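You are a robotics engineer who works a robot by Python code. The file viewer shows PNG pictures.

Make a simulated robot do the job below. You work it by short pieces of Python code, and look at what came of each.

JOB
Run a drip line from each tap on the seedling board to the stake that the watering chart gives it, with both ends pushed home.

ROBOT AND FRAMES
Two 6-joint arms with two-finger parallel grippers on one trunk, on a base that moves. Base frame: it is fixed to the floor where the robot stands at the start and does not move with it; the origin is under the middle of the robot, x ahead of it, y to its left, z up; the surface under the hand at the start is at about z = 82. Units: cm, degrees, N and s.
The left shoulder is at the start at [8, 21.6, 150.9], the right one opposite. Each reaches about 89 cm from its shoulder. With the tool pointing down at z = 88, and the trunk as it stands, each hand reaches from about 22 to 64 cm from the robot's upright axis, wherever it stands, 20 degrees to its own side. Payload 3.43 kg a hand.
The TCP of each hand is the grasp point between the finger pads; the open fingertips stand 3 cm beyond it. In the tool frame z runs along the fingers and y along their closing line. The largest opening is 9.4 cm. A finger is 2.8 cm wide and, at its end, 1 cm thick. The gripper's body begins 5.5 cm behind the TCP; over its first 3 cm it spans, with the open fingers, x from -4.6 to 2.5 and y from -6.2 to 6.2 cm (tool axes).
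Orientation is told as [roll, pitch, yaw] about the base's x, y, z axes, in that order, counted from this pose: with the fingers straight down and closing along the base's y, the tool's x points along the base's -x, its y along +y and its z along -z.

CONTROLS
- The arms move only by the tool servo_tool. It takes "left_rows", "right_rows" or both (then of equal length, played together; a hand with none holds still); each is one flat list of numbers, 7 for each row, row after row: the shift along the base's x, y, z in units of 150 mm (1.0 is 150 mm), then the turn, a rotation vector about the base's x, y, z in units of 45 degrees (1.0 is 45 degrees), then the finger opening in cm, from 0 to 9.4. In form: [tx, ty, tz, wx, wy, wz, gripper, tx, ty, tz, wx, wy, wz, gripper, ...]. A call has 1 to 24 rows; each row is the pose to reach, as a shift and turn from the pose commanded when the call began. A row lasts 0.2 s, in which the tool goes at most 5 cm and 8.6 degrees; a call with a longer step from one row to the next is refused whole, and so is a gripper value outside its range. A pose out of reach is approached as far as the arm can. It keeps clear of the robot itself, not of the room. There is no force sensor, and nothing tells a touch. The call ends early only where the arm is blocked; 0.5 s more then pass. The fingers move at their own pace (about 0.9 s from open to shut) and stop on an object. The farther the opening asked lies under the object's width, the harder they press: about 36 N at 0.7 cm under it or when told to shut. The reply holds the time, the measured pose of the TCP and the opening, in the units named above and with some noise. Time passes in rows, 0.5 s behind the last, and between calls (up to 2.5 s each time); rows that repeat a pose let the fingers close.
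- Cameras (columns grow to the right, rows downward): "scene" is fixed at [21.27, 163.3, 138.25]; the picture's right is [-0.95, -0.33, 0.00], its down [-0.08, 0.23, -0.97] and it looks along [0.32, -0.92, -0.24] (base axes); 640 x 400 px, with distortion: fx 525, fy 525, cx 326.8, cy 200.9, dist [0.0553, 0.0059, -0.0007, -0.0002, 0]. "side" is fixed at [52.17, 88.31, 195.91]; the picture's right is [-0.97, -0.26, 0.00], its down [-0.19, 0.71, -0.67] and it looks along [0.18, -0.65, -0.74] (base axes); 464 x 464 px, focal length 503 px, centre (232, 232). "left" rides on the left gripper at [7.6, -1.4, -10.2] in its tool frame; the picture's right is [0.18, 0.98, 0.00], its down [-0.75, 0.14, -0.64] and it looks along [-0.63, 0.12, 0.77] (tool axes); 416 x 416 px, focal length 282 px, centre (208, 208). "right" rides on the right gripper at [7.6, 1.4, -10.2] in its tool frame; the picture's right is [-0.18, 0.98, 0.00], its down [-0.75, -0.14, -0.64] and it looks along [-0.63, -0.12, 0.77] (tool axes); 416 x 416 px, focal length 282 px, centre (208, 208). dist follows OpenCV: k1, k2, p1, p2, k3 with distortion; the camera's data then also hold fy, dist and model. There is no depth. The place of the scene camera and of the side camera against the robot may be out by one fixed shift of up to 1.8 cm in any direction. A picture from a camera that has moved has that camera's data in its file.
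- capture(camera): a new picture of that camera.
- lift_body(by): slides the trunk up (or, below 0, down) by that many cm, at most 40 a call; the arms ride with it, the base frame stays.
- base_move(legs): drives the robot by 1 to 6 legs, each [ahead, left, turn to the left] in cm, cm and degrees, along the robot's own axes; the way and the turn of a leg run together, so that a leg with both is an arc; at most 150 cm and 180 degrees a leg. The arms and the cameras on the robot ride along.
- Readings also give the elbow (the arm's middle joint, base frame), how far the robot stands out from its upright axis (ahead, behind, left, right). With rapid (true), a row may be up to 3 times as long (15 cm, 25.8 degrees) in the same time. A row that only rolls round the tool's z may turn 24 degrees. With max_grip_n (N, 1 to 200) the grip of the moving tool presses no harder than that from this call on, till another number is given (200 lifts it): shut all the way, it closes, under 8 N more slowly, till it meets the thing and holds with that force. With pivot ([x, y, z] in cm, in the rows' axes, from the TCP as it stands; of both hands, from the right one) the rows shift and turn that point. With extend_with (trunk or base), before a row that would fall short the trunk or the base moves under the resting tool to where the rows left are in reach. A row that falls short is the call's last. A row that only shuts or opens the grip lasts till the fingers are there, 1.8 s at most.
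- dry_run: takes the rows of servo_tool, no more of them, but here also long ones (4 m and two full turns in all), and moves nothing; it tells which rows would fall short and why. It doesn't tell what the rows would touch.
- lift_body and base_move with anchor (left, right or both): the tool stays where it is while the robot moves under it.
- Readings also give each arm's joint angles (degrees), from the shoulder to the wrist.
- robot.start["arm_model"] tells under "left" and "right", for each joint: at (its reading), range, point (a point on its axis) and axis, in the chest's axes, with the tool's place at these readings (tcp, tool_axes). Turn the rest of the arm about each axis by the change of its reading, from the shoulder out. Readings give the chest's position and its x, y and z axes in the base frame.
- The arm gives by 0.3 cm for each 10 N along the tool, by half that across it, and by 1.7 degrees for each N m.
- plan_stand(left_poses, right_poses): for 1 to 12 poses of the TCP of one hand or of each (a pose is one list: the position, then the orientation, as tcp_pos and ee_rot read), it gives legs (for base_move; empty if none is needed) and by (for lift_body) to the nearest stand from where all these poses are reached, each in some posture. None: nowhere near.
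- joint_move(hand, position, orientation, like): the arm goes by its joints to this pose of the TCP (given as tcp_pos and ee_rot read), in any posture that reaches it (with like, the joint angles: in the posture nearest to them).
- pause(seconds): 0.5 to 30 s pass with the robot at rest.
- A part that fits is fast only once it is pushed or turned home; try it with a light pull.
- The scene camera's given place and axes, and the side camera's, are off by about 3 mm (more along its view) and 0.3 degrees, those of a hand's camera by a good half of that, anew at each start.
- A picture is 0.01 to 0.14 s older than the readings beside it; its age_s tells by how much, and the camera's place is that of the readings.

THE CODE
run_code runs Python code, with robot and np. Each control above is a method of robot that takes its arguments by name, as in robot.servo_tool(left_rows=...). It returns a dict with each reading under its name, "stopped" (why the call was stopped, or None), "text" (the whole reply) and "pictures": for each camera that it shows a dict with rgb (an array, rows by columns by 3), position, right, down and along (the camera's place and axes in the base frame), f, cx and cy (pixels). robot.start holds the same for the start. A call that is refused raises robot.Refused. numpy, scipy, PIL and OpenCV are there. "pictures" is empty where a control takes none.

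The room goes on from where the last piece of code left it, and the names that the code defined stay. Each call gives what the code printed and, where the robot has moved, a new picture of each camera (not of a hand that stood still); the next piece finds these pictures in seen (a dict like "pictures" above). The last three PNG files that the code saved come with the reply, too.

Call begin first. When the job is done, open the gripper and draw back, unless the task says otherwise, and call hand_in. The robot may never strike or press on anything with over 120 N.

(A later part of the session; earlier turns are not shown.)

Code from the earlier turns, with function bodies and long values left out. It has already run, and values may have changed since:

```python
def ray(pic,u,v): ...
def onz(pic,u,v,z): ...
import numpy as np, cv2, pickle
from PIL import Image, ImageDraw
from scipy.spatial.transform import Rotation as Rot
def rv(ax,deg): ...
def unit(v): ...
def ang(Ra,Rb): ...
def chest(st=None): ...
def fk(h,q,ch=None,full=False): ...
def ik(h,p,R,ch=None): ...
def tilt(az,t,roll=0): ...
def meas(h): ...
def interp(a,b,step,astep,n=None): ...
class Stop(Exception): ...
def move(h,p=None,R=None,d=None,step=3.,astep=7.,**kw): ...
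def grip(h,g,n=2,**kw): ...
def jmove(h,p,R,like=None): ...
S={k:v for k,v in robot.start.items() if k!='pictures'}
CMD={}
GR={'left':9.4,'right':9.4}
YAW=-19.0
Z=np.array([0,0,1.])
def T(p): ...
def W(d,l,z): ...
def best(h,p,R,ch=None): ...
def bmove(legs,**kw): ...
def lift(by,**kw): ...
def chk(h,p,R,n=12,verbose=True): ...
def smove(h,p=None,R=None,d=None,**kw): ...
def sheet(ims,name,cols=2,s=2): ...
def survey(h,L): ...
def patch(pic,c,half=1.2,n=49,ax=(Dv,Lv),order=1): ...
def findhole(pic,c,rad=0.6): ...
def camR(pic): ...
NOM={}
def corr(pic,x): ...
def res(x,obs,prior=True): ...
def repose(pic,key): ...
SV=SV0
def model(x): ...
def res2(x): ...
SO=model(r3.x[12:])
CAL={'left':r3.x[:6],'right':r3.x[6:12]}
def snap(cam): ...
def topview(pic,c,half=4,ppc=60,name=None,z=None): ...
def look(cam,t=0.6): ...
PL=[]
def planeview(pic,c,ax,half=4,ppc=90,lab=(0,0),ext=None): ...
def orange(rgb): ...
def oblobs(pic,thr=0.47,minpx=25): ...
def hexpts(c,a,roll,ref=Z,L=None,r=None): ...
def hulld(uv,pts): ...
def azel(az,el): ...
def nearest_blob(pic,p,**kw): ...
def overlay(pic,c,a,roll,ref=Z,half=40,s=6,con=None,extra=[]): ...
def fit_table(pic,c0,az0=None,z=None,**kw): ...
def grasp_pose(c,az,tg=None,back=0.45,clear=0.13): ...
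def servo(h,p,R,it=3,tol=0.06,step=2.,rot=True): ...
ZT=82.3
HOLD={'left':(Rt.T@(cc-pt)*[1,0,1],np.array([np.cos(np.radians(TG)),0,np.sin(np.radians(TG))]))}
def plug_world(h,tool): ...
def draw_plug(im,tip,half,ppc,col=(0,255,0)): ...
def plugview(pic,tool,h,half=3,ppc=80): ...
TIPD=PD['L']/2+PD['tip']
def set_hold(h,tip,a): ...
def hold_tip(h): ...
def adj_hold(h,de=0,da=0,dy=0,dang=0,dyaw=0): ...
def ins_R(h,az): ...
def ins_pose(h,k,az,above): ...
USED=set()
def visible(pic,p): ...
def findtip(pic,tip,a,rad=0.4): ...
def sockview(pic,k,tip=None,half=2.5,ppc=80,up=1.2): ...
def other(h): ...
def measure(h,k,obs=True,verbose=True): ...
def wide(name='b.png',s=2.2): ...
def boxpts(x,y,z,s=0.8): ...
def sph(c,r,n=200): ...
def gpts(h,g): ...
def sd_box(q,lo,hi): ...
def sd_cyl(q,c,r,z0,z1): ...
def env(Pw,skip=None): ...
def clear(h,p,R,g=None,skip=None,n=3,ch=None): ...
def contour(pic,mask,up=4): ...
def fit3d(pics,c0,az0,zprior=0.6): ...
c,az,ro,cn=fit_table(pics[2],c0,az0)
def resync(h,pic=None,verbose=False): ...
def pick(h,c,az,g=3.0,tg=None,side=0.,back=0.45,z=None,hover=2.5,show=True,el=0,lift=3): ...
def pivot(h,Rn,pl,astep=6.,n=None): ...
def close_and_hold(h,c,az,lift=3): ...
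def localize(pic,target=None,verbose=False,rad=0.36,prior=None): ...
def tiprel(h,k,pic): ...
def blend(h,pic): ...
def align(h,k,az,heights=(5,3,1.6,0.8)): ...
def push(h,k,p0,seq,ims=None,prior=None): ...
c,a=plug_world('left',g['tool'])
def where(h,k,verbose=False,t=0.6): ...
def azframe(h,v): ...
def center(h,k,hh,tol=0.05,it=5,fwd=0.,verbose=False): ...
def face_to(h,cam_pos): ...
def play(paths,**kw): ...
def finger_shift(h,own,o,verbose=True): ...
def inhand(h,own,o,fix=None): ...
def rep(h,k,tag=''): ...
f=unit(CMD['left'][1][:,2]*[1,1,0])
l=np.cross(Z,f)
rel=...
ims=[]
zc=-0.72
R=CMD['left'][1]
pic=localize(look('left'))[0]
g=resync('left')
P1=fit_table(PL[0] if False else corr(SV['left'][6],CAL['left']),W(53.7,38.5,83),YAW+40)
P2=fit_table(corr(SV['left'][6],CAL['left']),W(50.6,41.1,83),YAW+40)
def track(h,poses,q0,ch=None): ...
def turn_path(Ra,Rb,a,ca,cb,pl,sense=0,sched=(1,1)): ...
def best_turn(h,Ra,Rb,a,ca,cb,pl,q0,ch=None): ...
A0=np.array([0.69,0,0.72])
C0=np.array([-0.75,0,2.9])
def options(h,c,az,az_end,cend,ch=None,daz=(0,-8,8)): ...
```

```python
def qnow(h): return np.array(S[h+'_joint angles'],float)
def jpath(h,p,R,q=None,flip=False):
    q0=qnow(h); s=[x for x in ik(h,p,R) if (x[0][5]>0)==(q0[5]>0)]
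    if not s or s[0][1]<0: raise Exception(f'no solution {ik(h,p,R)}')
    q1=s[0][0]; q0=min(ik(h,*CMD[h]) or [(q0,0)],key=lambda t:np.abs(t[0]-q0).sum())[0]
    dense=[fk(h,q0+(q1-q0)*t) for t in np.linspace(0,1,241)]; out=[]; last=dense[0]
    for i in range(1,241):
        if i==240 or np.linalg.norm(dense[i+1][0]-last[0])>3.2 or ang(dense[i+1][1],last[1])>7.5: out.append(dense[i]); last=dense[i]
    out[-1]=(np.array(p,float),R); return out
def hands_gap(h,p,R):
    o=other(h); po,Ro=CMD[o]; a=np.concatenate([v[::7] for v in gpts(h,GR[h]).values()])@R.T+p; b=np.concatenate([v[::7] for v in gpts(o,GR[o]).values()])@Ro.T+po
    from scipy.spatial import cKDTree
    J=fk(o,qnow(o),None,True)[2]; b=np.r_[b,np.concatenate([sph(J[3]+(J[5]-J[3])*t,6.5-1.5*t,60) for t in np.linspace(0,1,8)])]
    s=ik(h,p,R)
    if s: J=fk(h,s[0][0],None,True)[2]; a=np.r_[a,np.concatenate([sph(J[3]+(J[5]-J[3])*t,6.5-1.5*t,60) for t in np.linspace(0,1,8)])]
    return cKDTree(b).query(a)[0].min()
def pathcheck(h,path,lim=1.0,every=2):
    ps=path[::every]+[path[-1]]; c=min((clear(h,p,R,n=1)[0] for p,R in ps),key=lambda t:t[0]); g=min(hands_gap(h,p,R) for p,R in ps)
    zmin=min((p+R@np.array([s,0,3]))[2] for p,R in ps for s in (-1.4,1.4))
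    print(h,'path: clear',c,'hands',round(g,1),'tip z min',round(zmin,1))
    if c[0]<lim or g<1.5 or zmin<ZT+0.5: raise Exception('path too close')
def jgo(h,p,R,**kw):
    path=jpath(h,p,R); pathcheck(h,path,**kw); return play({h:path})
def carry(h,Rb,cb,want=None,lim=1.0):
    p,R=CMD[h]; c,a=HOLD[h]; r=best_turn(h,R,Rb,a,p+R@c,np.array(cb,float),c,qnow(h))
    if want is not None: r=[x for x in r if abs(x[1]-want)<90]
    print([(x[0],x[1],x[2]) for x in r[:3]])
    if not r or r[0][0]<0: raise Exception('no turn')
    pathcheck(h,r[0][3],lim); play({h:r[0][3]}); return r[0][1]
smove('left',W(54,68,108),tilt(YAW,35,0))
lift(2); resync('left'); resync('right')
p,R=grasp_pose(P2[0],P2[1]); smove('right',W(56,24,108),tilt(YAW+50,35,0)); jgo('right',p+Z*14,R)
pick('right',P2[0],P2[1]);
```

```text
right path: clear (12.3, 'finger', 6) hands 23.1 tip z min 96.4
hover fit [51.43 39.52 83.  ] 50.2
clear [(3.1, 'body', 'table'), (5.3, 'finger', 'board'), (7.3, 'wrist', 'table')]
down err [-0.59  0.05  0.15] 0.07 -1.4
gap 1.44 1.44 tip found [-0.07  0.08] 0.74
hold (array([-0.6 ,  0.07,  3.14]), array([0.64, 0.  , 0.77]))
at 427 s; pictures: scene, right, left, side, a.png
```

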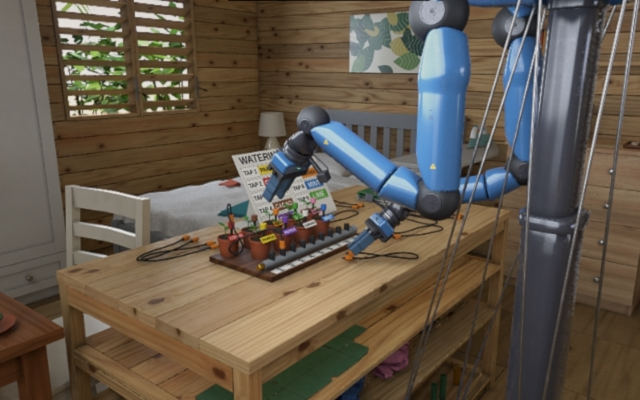

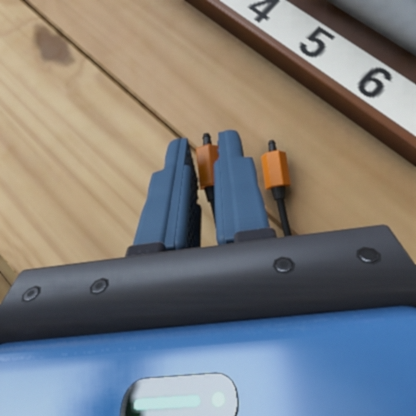

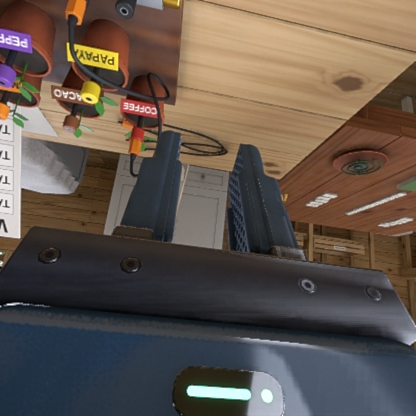

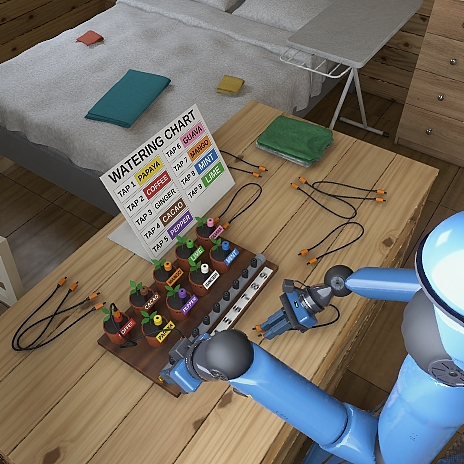

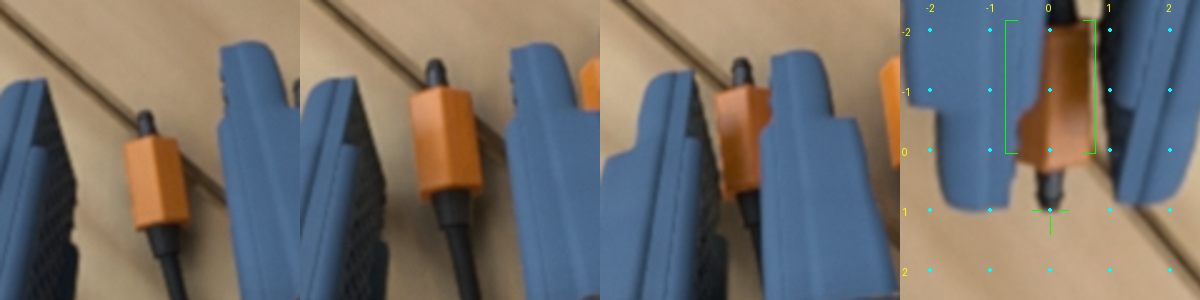

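```python
smove('right',d=W(-1,-3,9),step=2)
print(carry('right',ins_R('right',45),W(56,16,97)))
smove('left',W(56,46,106),tilt(YAW+10,10,0)); grip('left',6,n=1); g=localize(resync('left'))[0]
def plugs(pic,z=83):
    return [(T(onz(pic,b[0],b[1],z)).round(1).tolist(),b[2]) for b in oblobs(pic)]
print(plugs(g)); r_=snap('right'); print(plugs(r_))
sheet([Image.fromarray(x['rgb']).rotate(180) for x in (g,r_)],'a.png',2,1.3); wide()
```

```text
[(6.9, 175, (1, 2)), (2.9, 175, (1, 1)), (-3.2, 175, (2, 1))]
right path: clear (12.7, 'finger', 9) hands 20.5 tip z min 94.5
175
[([69.4, 56.7, 83.0], 129)]
[([81.6, 12.2, 83.0], 228), ([85.5, 12.1, 83.0], 156), ([92.4, 23.3, 83.0], 165), ([75.5, 77.2, 83.0], 87)]
at 447 s; pictures: scene, right, left, side, a.png, b.png
```

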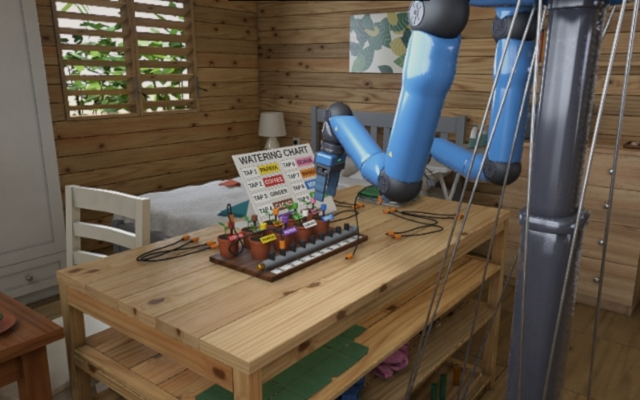

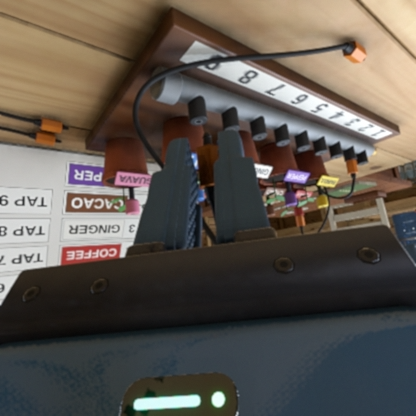

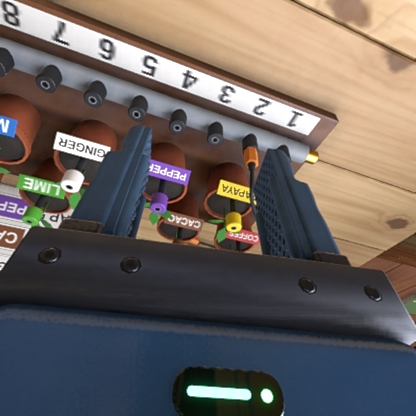

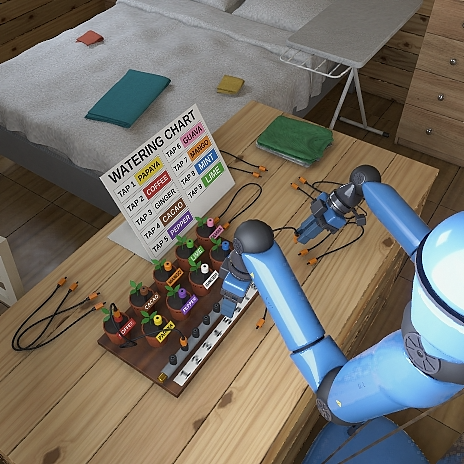

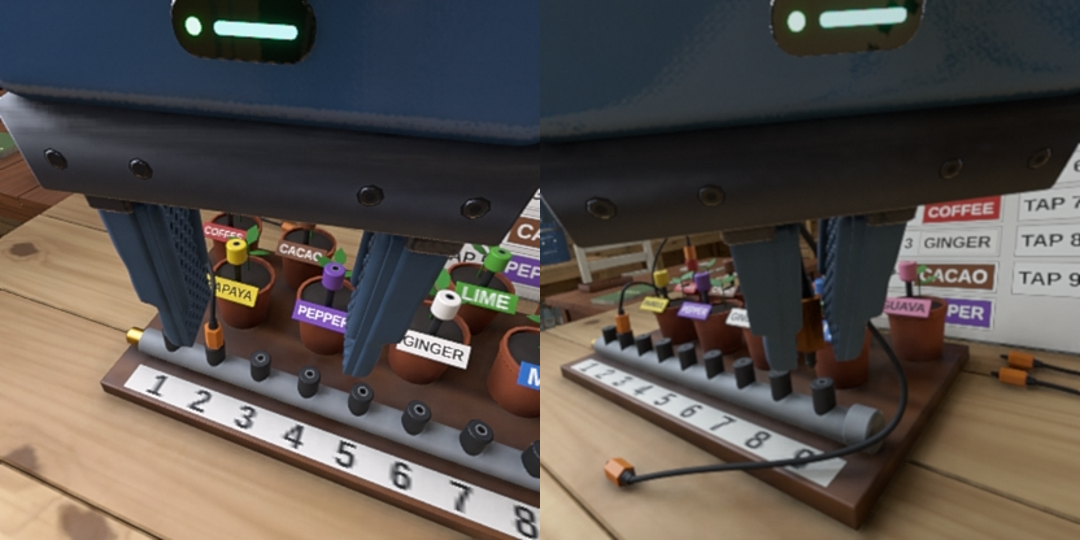

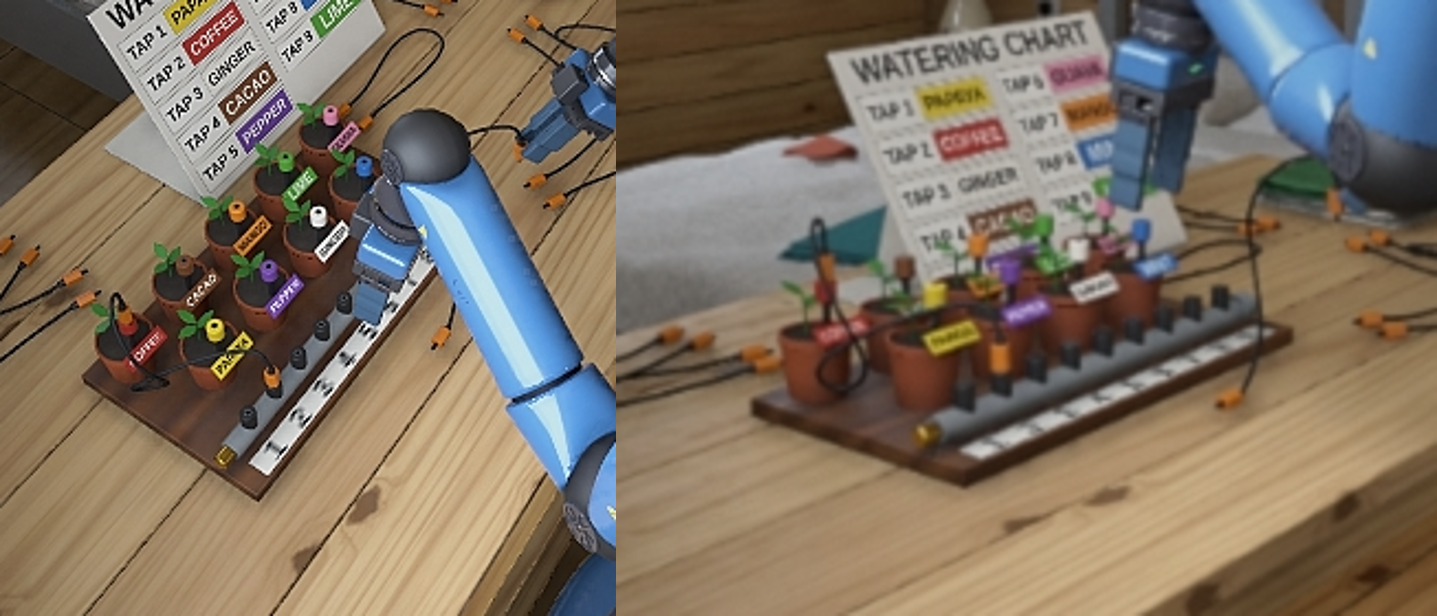

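```python
def plug_to(h,c,R=None,**kw):
    R=CMD[h][1] if R is None else R; return smove(h,np.array(c)-R@HOLD[h][0],R,**kw)
plug_to('right',W(52,8,95),step=2)
bmove([[0,-18,0]],anchor='right'); resync('left'); resync('right')
plug_to('right',W(47,2,91),step=2)
smove('left',W(51,42,104),tilt(YAW,5,0)); g=resync('left'); print(plugs(g)); r_=snap('right'); print(plugs(r_))
sheet([Image.fromarray(x['rgb']).rotate(180) for x in (g,r_)],'a.png',2,1.3)
```

```text
base [15.55, 18.68, -18.9] [ 8.62 22.72  0.  ]
MSG ["right hand out of reach, approached as far as the arm can: row 5 (row 5: the arm would meet the robot's body; short by 0.9 cm and 0.0 degrees)"]
STOPPED None []
Traceback (most recent call last):
  File "code54", line 6, in <module>
    plug_to('right',W(47,2,91),step=2)
    ~~~~~~~^^^^^^^^^^^^^^^^^^^^^^^^^^^
  File "code54", line 3, in plug_to
    R=CMD[h][1] if R is None else R; return smove(h,np.array(c)-R@HOLD[h][0],R,**kw)
                                            ~~~~~^^^^^^^^^^^^^^^^^^^^^^^^^^^^^^^^^^^
  File "code6", line 15, in smove
    return move(h,p,R,**kw)
  File "code43", line 15, in play
    raise Stop()
Stop
at 455 s; pictures: scene, right, left, side
```

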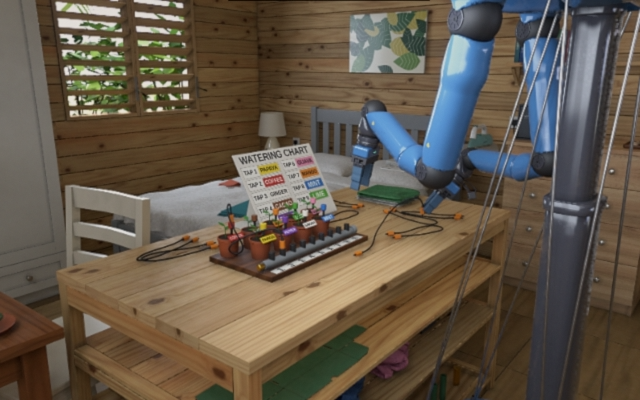

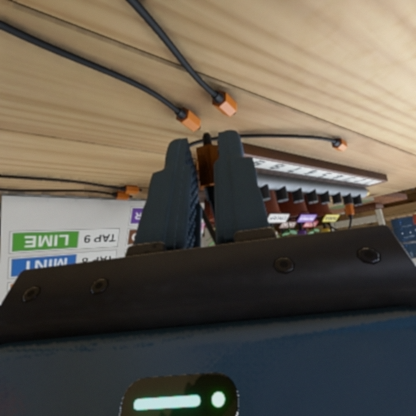

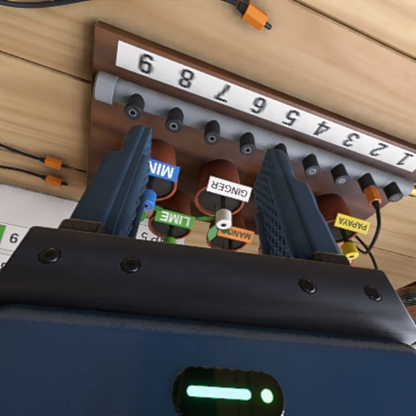

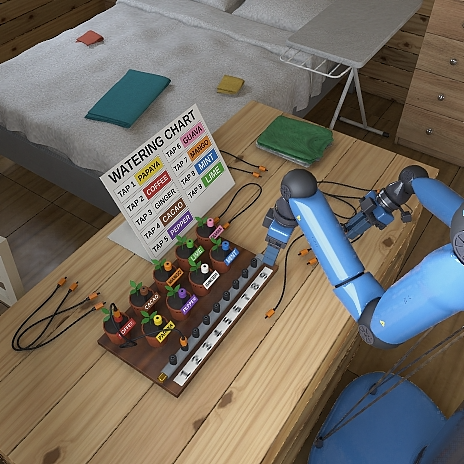

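```python
resync('right'); smove('right',d=W(2,0,1))
smove('left',W(53,38,104),tilt(YAW,0,0)); g=resync('left'); print(plugs(g))
c,az,ro,cn=fit_table(g,W(52,33,83),YAW+70); print(T(c),az-YAW)
options('left',c,az,0,W(54,50,99))
p,R=grasp_pose(c,az); print(hands_gap('left',p,R),clear('left',p,R,3))
```

```text
Traceback (most recent call last):
  File "code55", line 3, in <module>
    smove('left',W(53,38,104),tilt(YAW,0,0)); g=resync('left'); print(plugs(g))
    ~~~~~^^^^^^^^^^^^^^^^^^^^^^^^^^^^^^^^^^^
  File "code6", line 14, in smove
    if w<-0.5 or b>40: raise Exception(f'bad path {w} {b} {q}')
                       ^^^^^^^^^^^^^^^^^^^^^^^^^^^^^^^^^^^^^^^^
Exception: bad path -2.7 3.9 [  -9.56    5.44    0.    112.24    0.01 -117.67    9.71]
at 458 s; pictures: scene, right, side
```

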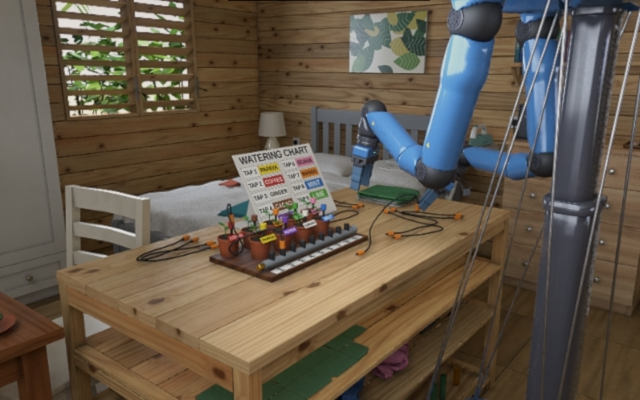

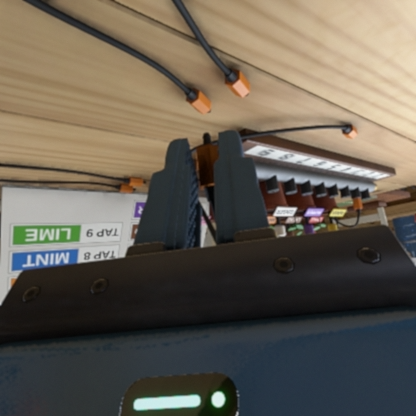

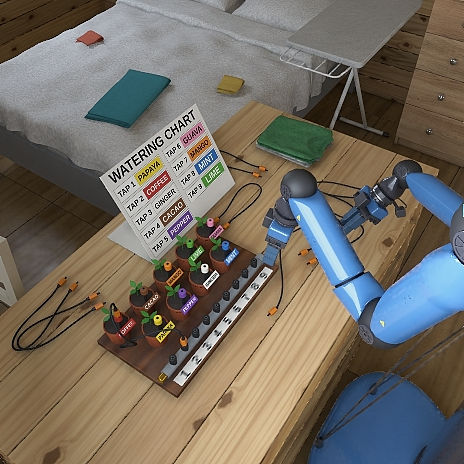

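```python
smove('left',W(52,36,98),tilt(YAW,3,0)); g=resync('left'); print(plugs(g))
c,az,ro,cn=fit_table(g,W(52,33.5,83),YAW+60); print(T(c),az-YAW)
options('left',c,az,0,W(54,50,99))
p,R=grasp_pose(c,az); print(hands_gap('left',p,R),clear('left',p,R,3))
```

```text
[([53.6, 30.8, 83.0], 441), ([71.6, 60.0, 83.0], 150), ([81.3, 11.4, 83.0], 68)]
Traceback (most recent call last):
  File "code56", line 3, in <module>
    c,az,ro,cn=fit_table(g,W(52,33.5,83),YAW+60); print(T(c),az-YAW)
               ~~~~~~~~~^^^^^^^^^^^^^^^^^^^^^^^^
  File "code15", line 12, in fit_table
    b=nearest_blob(pic,c0,**kw); cn=contour(pic,b[3]); c=onz(pic,b[0],b[1],z)
                                                ~^^^
TypeError: 'NoneType' object is not subscriptable
at 460 s; pictures: scene, left, side
```

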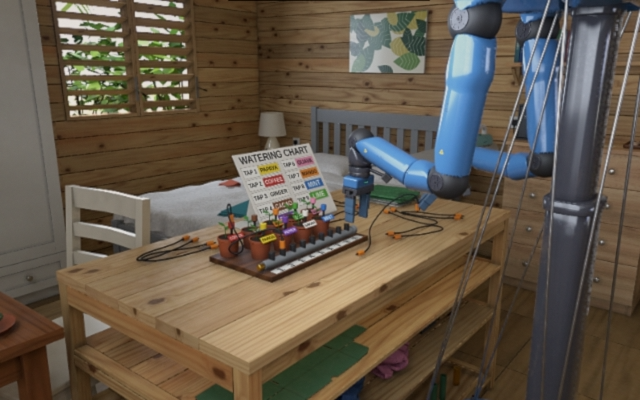

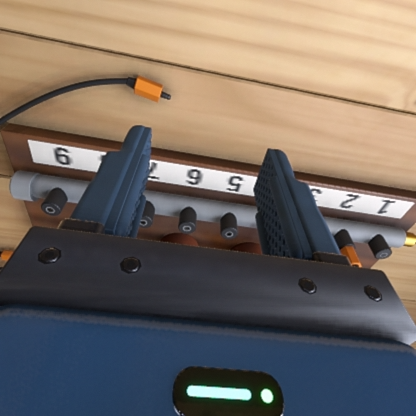

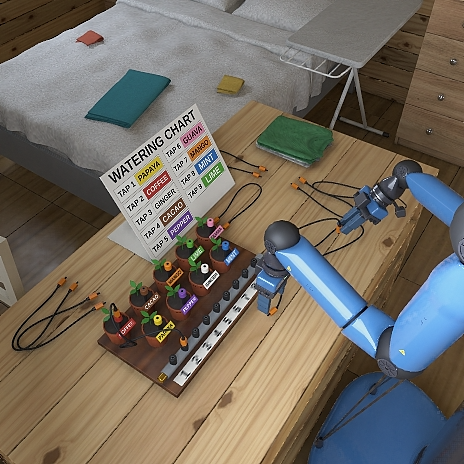

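```python
c,az,ro,cn=fit_table(g,W(53.6,30.8,83),YAW+80); print(T(c),az-YAW)
options('left',c,az,0,W(54,50,99))
p,R=grasp_pose(c,az); print(hands_gap('left',p,R),clear('left',p,R,3))
```

```text
[53.64 30.82 83.  ] 78.68567488796816
left daz 0 [-42.  29.   0.  29. 139.  89. 134.] m 14 2.8 []
left daz 0 [-42.  29.   0.  29. -41. -89. -46.] m 14 2.8 [(1.1, 101, (1, 2)), (-2.3, 101, (1, 1))]
left daz -8 [-44.  22.   0.  41. 136.  89. 126.] m 26 6.5 []
left daz -8 [-44.  22.   0.  41. -44. -89. -54.] m 26 6.5 [(3.0, 109, (1, 2)), (-1.0, 109, (1, 1))]
6.688357628098191 [(3.1, 'finger', 'board'), (3.1, 'body', 'table'), (3.5, 'body', 'board')]
at 460 s; pictures: none, as the robot has not moved
```

```python
grip('left',3.4,n=1)
jgo('left',p+Z*8,R); g=resync('left'); print(plugs(g))
smove('left',p+Z*3.5,R,step=1.5); g2=look('left'); print(plugs(g2))
sheet([g,g2,snap('right')],'a.png',3,1)
```

```text
left path: clear (7.0, 'finger', 'board') hands 7.7 tip z min 89.7
[([54.0, 31.0, 83.0], 366)]
[([53.8, 31.0, 83.0], 566)]
at 467 s; pictures: scene, left, side, a.png
```

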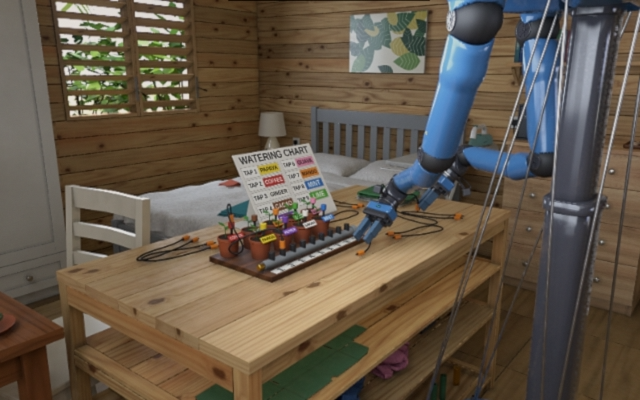

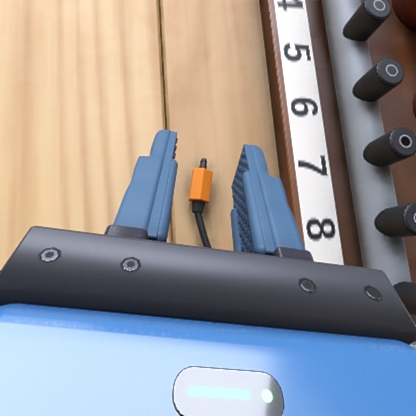

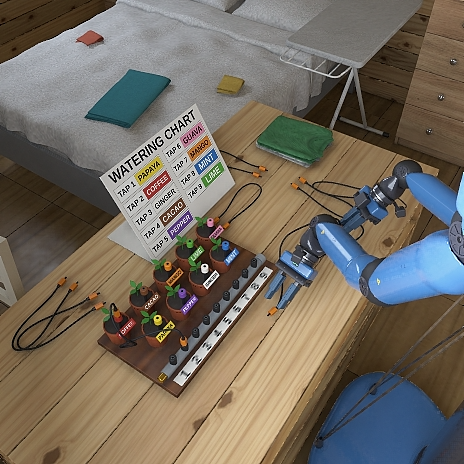

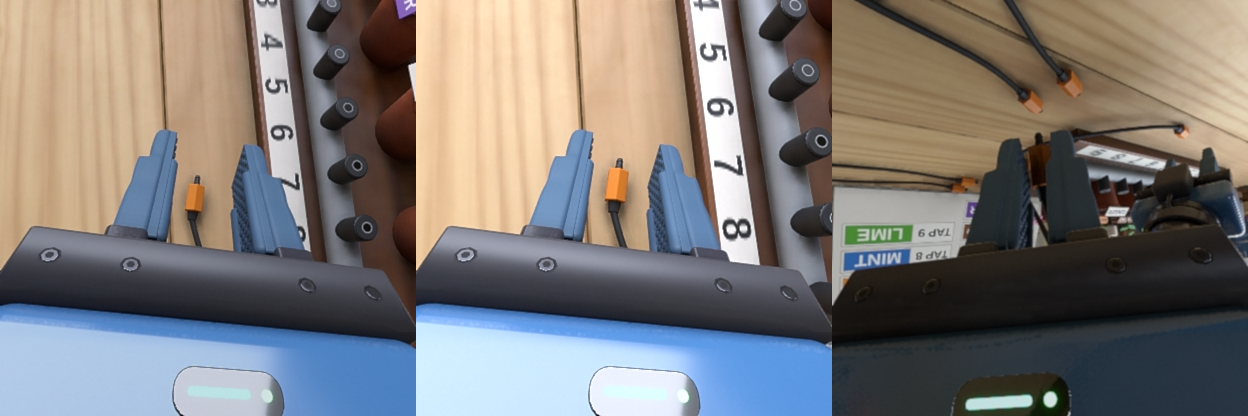

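```python
c,az,ro,cn=fit_table(g2,c,az)
pick('left',c,az)
smove('left',d=W(1,4,6),step=2)
plug_to('right',W(54,6,97),step=2)
print(carry('left',ins_R('left',0),W(55,42,98)))
wide()
```

```text
hover fit [53.84 30.93 83.  ] 78.8
clear [(2.9, 'finger', 'board'), (3.1, 'body', 'table'), (3.4, 'body', 'board')]
down err [ 0.11  0.09 -0.03] -0.1 -0.1
gap 1.45 1.45 tip found [0.05 0.03] 0.77
hold (array([-0.73, -0.05,  2.8 ]), array([0.64, 0.  , 0.77]))
[(7.0, 101, (1, 2)), (2.6, 101, (1, 1)), (-1.2, 101, (2, 1))]
left path: clear (8.3, 'finger', 'board') hands 8.4 tip z min 91.5
101
at 490 s; pictures: scene, right, left, side, a.png, b.png
```

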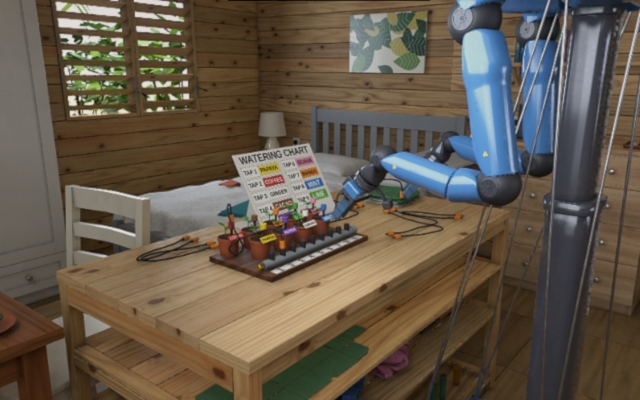

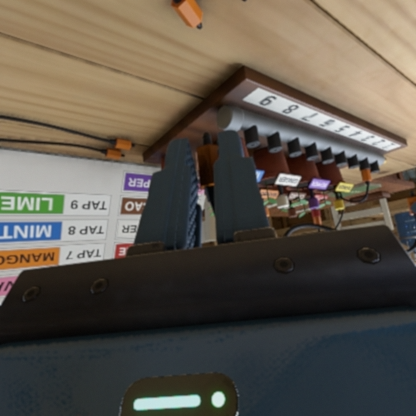

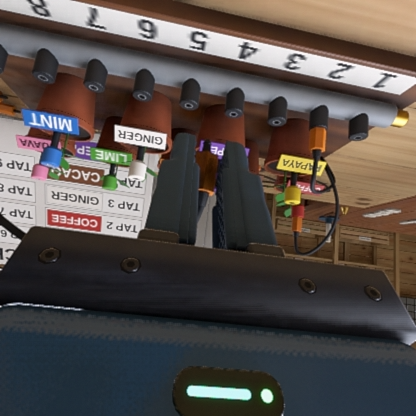

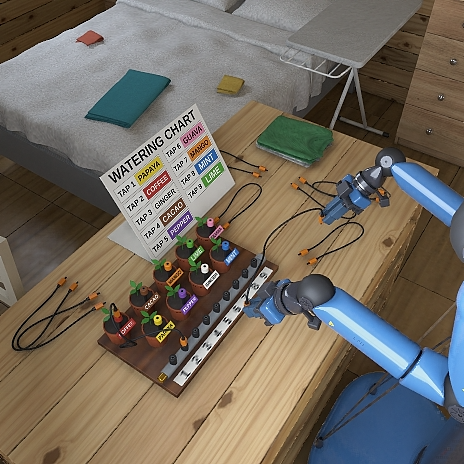

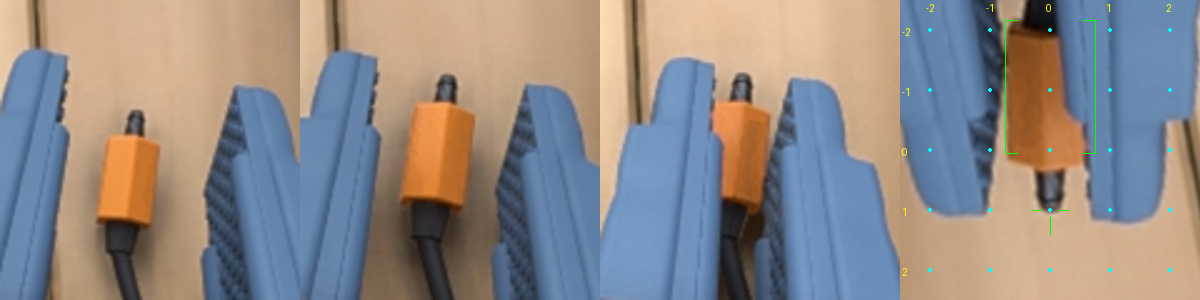

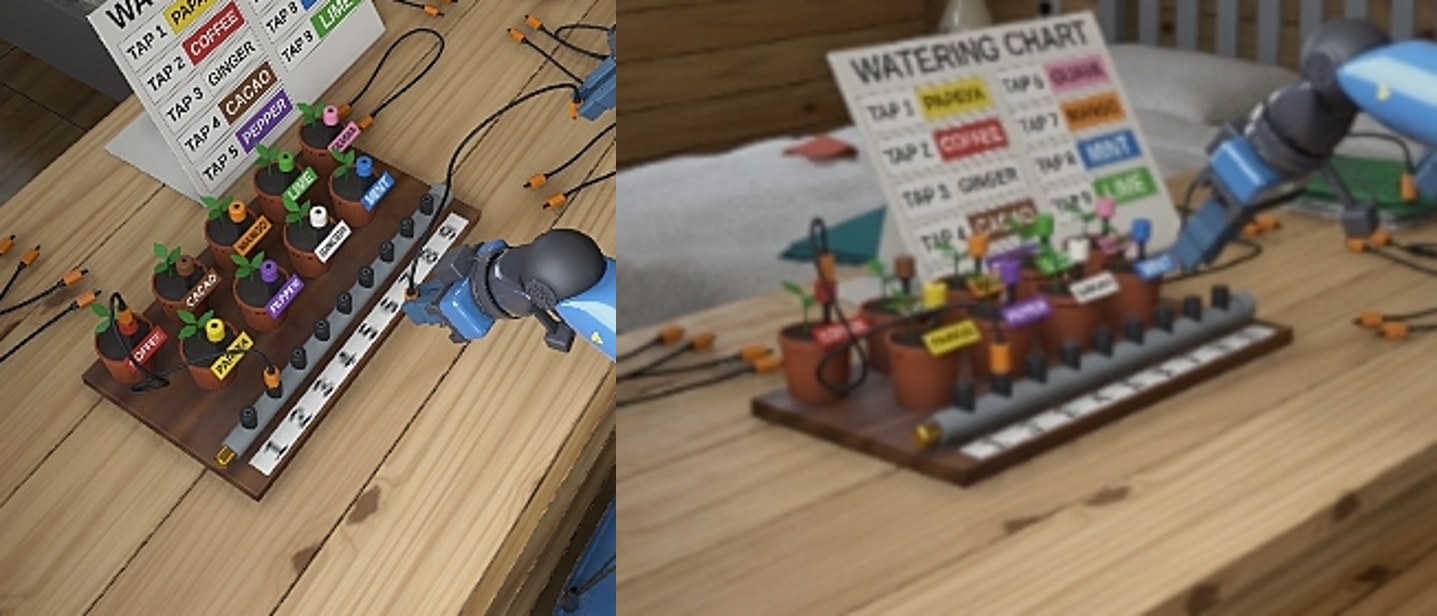

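```python
def both(pl=None,Rl=None,pr=None,Rr=None,step=2.5,astep=6.):
    tl=(CMD['left'][0] if pl is None else pl,CMD['left'][1] if Rl is None else Rl); tr=(CMD['right'][0] if pr is None else pr,CMD['right'][1] if Rr is None else Rr)
    n=max(len(interp(CMD['left'],tl,step,astep)),len(interp(CMD['right'],tr,step,astep)))
    P_={'left':interp(CMD['left'],tl,step,astep,n),'right':interp(CMD['right'],tr,step,astep,n)}
    for h in P_:
        w,b,_=track(h,P_[h],qnow(h))
        if w<-0.5 or b>35: raise Exception(f'bad path {h} {w} {b}')
        c=min((clear(h,p,R,n=1)[0] for p,R in P_[h][::2]+P_[h][-1:]),key=lambda t:t[0])
        if c[0]<0.8: raise Exception(f'close {h} {c}')
    old=dict(CMD); gs=[]
    for a,b in zip(P_['left'][::2]+P_['left'][-1:],P_['right'][::2]+P_['right'][-1:]): CMD['right']=b; gs.append(hands_gap('left',*a))
    CMD.update(old)
    if min(gs)<1.2: raise Exception(f'hands close {gs}')
    return play(P_)
def at(h,c,az): R=ins_R(h,az); return np.array(c)-R@HOLD[h][0],R
def campose(h,p,R):
    R2=R@NOM[h][1]; return {'position':p+R@NOM[h][0],'right':R2[:,0],'down':R2[:,1],'along':R2[:,2],'f':282.5,'cx':208.,'cy':208.,'cam':h}
def inspect(h,mid,dist=21):
    """both hands lean toward each other; the other hand's camera sees h's plug side-on at about 'mid'"""
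    o=other(h); sg=1 if o=='right' else -1
    Ro=tilt(YAW+sg*35,40,0); cp=campose(o,np.zeros(3),Ro); _,d=ray(cp,208+sg*88,150); po=np.array(mid)-(cp['position']+d*dist)
    R=ins_R(h,-sg*45); v=-d; y=R[:,1]*np.sign(R[:,1]@v); ax=np.cross(y,v); R=rv(ax,np.degrees(np.arcsin(np.linalg.norm(ax))))@R
    p=np.array(mid)-R@HOLD[h][0]
    both(*((p,R,po,Ro) if h=='left' else (po,Ro,p,R)))
    own=look(h); ob=snap(o); return inhand(h,own,ob),own,ob
for h in ('left','right'): adj_hold(h,de=-0.06,dang=-4)
both(*at('left',W(55,46,99),-20),*at('right',W(56,22,99),35))
bmove([[0,12,0]]); resync('left'); resync('right')
i1,_,ob1=inspect('left',W(56,44,98)); i2,_,ob2=inspect('right',W(56,38,98))
sheet([i1,i2,Image.fromarray(ob1['rgb']).rotate(180)],'a.png',3,1)
```

```text
base [19.46, 30.33, -19.1] [ 8.53 35.01  0.  ]
obs tip [0.33 0.  ] 0.66 e in tool [-0.72  0.    0.7 ]
finger edges: end -0.09 +x side 0.03
finger shift along e,a -0.08 -0.04
obs tip [ 0.03 -0.5 ] 0.54 e in tool [ 0.72 -0.   -0.69]
finger edges: end -0.13 +x side 0.07
finger shift along e,a -0.14 -0.05
at 505 s; pictures: scene, right, left, side, a.png
```

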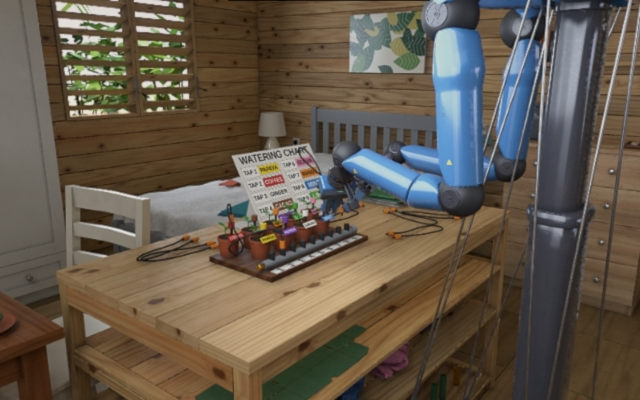

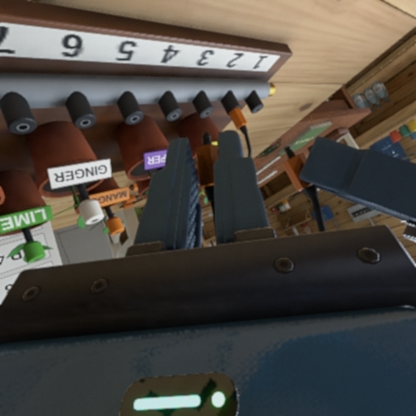

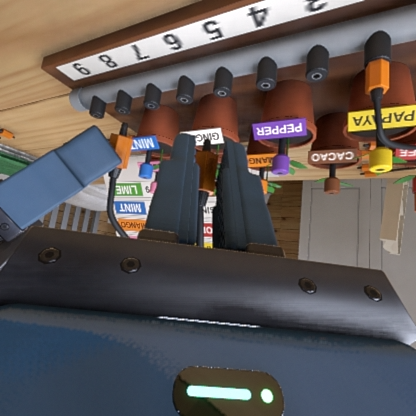

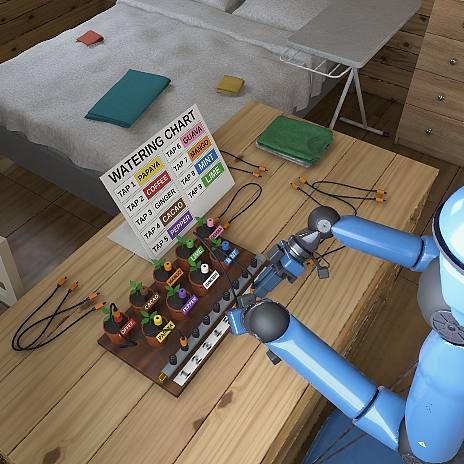

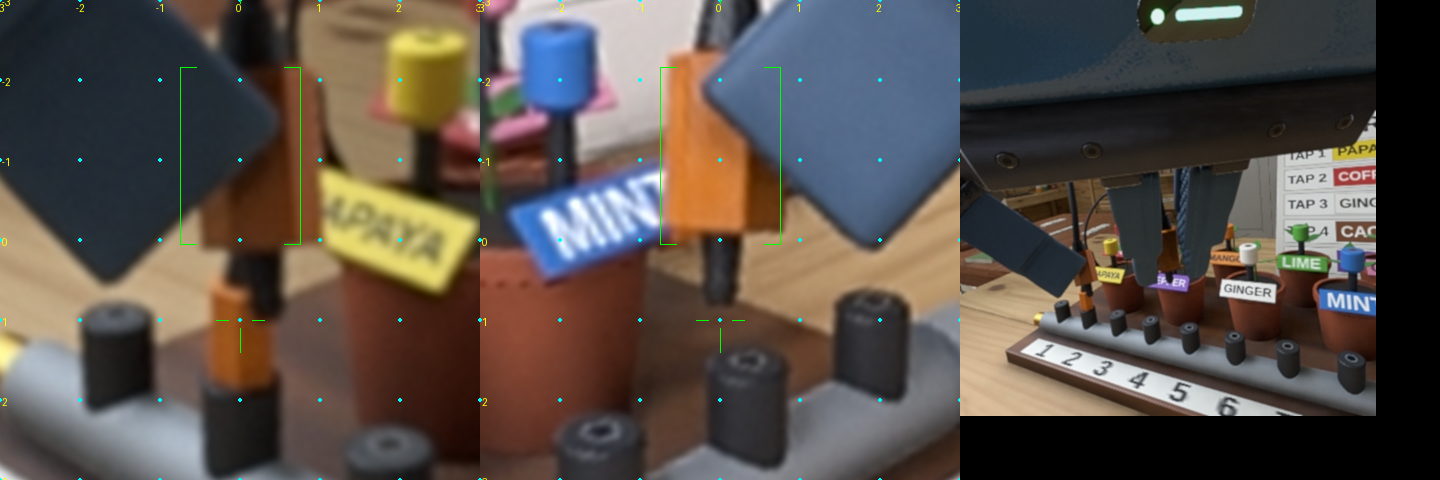

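```python
def ray_adj(h,de,dang=0):
    """slide the tip along the own camera's ray by de (toward the pad's corner)"""
    c,a=HOLD[h]; e=np.array([-a[2],0,a[0]]); tip=hold_tip(h); cam=NOM[h][0]+NOM[h][1]@CAL[h][:3]; d=unit(tip-cam)
    set_hold(h,tip+d*de/(d@e),a+e*np.tan(np.radians(dang))); print(h,'hold',HOLD[h])
def retip(h,pic=None):
    pic=pic or look(h); cw,aw=plug_world(h,pic['tool']); t,s,x=findtip(pic,cw+aw*TIPD,aw,0.3); print(h,'own tip',np.round(x,2),round(s,2)); return t,s,x,pic
ray_adj('left',0.34,2); ray_adj('right',0.01,1.4)
retip('left'); retip('right')
both(*at('left',W(57,56,99),0),*at('right',W(55,33,99),45))
def approach(h,k,az,hs=(6,1.2)):
    p,R=ins_pose(h,k,az,-2); s=[x for x in ik(h,p,R) if (x[0][5]>0)==(qnow(h)[5]>0)]; print('reach',np.round(s[0][0]),round(s[0][1]),'clear',clear(h,*ins_pose(h,k,az,-1),skip=k,g=1.4),'hands',round(hands_gap(h,*ins_pose(h,k,az,0)),1))
    if s[0][1]<3: raise Exception('reach')
    smove(h,ins_pose(h,k,az,hs[0])[0],R,step=2); a=resync(h)
    smove(h,ins_pose(h,k,az,hs[1])[0],R,step=1.5); rel,pic=center(h,k,0.35)
    return [Image.fromarray(a['rgb']).rotate(180),Image.fromarray(pic['rgb']).rotate(180),sockview(pic,k,SO[k]+rel)]
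sheet(approach('left',1,0),'a.png',3,1)
```

```text
left hold (array([-0.89, -0.02,  3.13]), array([0.67, 0.  , 0.74]))
right hold (array([-0.63,  0.07,  3.17]), array([0.67, 0.  , 0.74]))
left own tip [0. 0.] 1.13
right own tip [ 0.03 -0.25] 0.3
reach [  5.  -4.   0.  88.   4. -42.  -7.] 59 clear [(1.4, 'finger', 'pipe'), (1.5, 'finger', 2), (2.8, 'finger', 'pot papaya')] hands 19.9
 fwd,left,up [0.12 0.01 1.23] [1, 3]
 fwd,left,up [0.05 0.05 0.33] [1, 3]
 fwd,left,up [-0.01 -0.02  0.36] [1, 3]
at 515 s; pictures: scene, right, left, side, a.png
```

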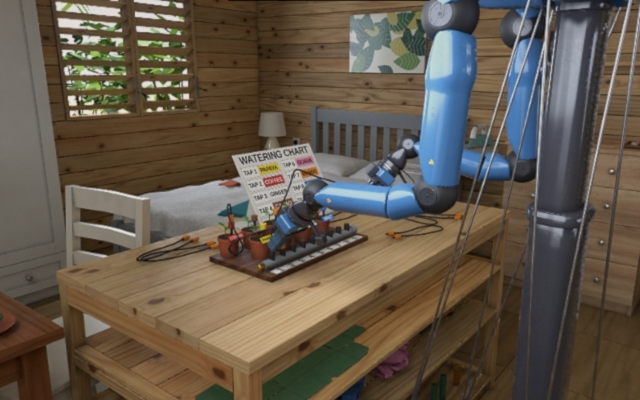

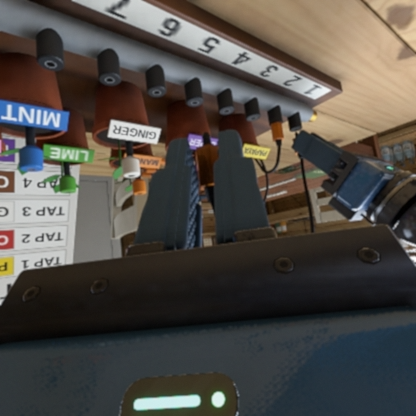

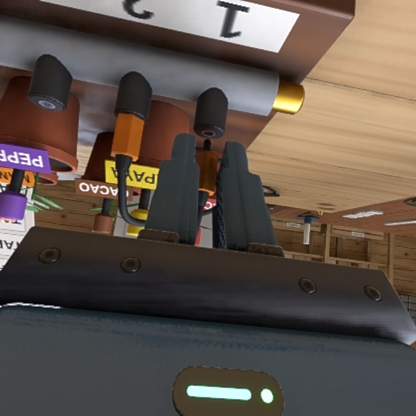

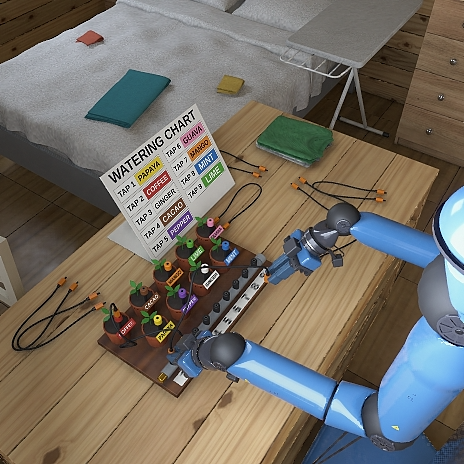

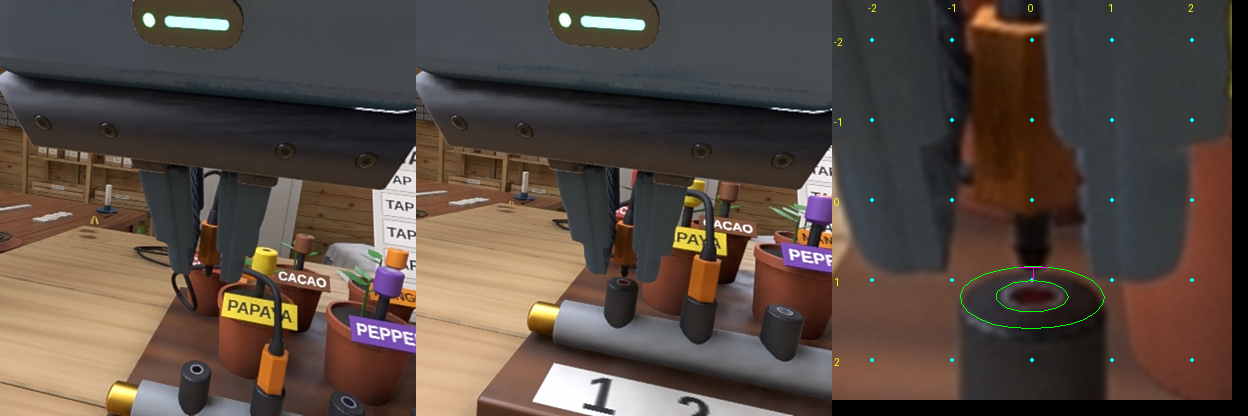

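```python
LAST={}
def where(h,k,verbose=False,t=0.6):
    raw=blend(h,look(h,t)); pic,obs=localize(raw,k,verbose,prior=LAST.get(h,np.zeros(3))*0.6)
    if obs: LAST[h]=pic['shift']
    else:
        d=LAST.get(h,np.zeros(3))*0.7; pic={**raw,'position':raw['position']+d,'tool':(raw['tool'][0]+d,raw['tool'][1])}
    return tiprel(h,k,pic),pic,obs
def insert(h,k,z_now,seq=(-0.05,-0.45,-0.9,-1.3,-1.6,-1.85),pull=True):
    ims=[]; zc=z_now; ok=False; USED.add(k); prev=None
    for z in seq:
        move(h,d=Z*(z-zc),step=.3); zc=z; rel,pic,obs=where(h,k)
        print(z,azframe(h,rel),[o[0] for o in obs],'ang',round(ang(meas(h)[1],CMD[h][1]),2),'gap',S[h+'_finger_gap']); ims.append(sockview(pic,k,SO[k]+rel,ppc=56))
        if (z==-0.45 and rel[2]>-0.12) or (z==-0.9 and rel[2]>-0.3):
            print('NOT ENTERING'); USED.discard(k); move(h,d=Z*(0.4-zc),step=.4); return False,0.4,ims
    if pull:
        move(h,d=Z*(-0.72-zc),step=.4); zc=-0.72; rel,pic,obs=where(h,k); print('pull',azframe(h,rel))
        move(h,d=Z*(-1.0-zc),step=.4); zc=-1.0
    return rel[2]<-0.88,zc,ims
def release(h,k,g=2.6,back=4):
    grip(h,g,n=2); R=CMD[h][1]; move(h,d=-R[:,2]*back,step=1.2); pic=resync(h); pic=localize(pic)[0]; return sockview(pic,k,ppc=56)
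ok,zc,ims=insert('left',1,0.36); print(ok)
if ok: ims.append(release('left',1))
sheet(ims[-6:],'a.png',6,1)
```

```text
-0.05 [-0.08  0.03 -0.02] [3] ang 0.2 gap 1.45
-0.45 [-0.1   0.03 -0.22] [3] ang 0.57 gap 1.45
-0.9 [-0.04  0.01 -0.46] [3] ang 0.9 gap 1.45
-1.3 [ 0.03 -0.03 -0.88] [3] ang 0.9 gap 1.45
-1.6 [ 0.02 -0.01 -0.96] [3] ang 1.06 gap 1.45
-1.85 [ 0.05 -0.02 -0.98] [3] ang 1.21 gap 1.45
pull [ 0.03 -0.02 -0.98]
True
at 528 s; pictures: scene, left, side, a.png
```

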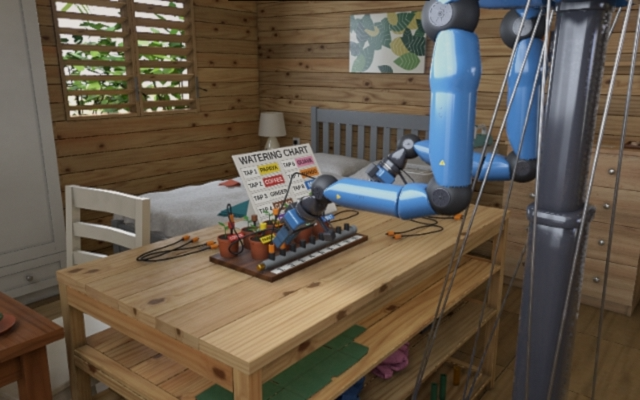

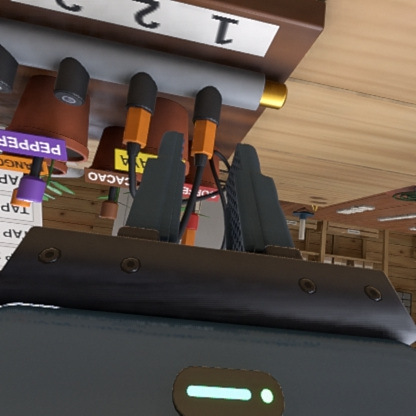

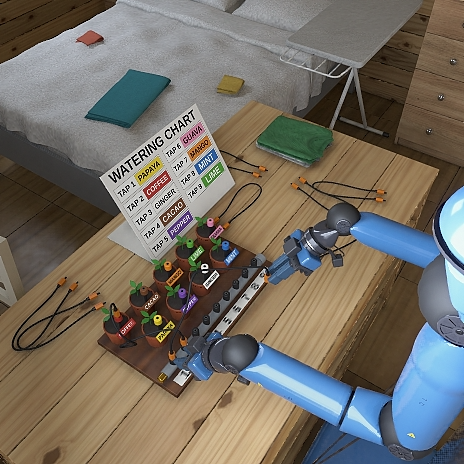

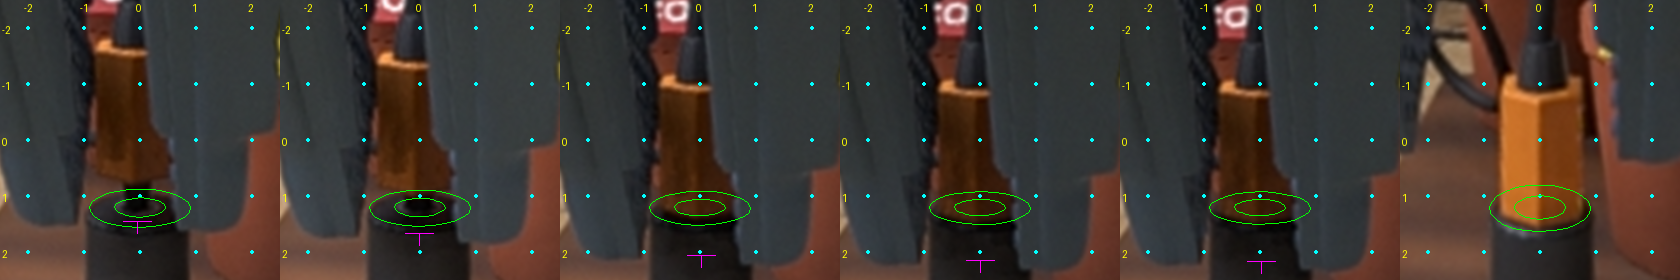

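```python
smove('left',d=W(-8,3,4),step=2); smove('left',W(52,72,104),tilt(YAW-20,35,0))
bmove([[0,6,0]],anchor='right'); resync('left'); resync('right')
plug_to('right',W(64,42,103),step=2)
g=look('right'); retip('right',g)
sheet(approach('right','papaya',45)+[plugview(g,g['tool'],'right',2.5,80)[0]],'a.png',4,1); wide()
```

```text
base [21.2, 35.79, -18.9] [ 8.39 40.74  0.  ]
right own tip [ 0.03 -0.05] 0.58
reach [-29.  26.   0.  60.  15. -45. -23.] 45 clear [(2.1, 'finger', 'pot papaya'), (4.6, 'finger', 'pepper'), (4.8, 'finger', 2)] hands 22.6
 fwd,left,up [-0.15 -0.32  1.18] ['papaya', 'cacao']
 fwd,left,up [-0.01  0.02  0.41] ['papaya', 'cacao']
at 543 s; pictures: scene, right, left, side, a.png, b.png
```

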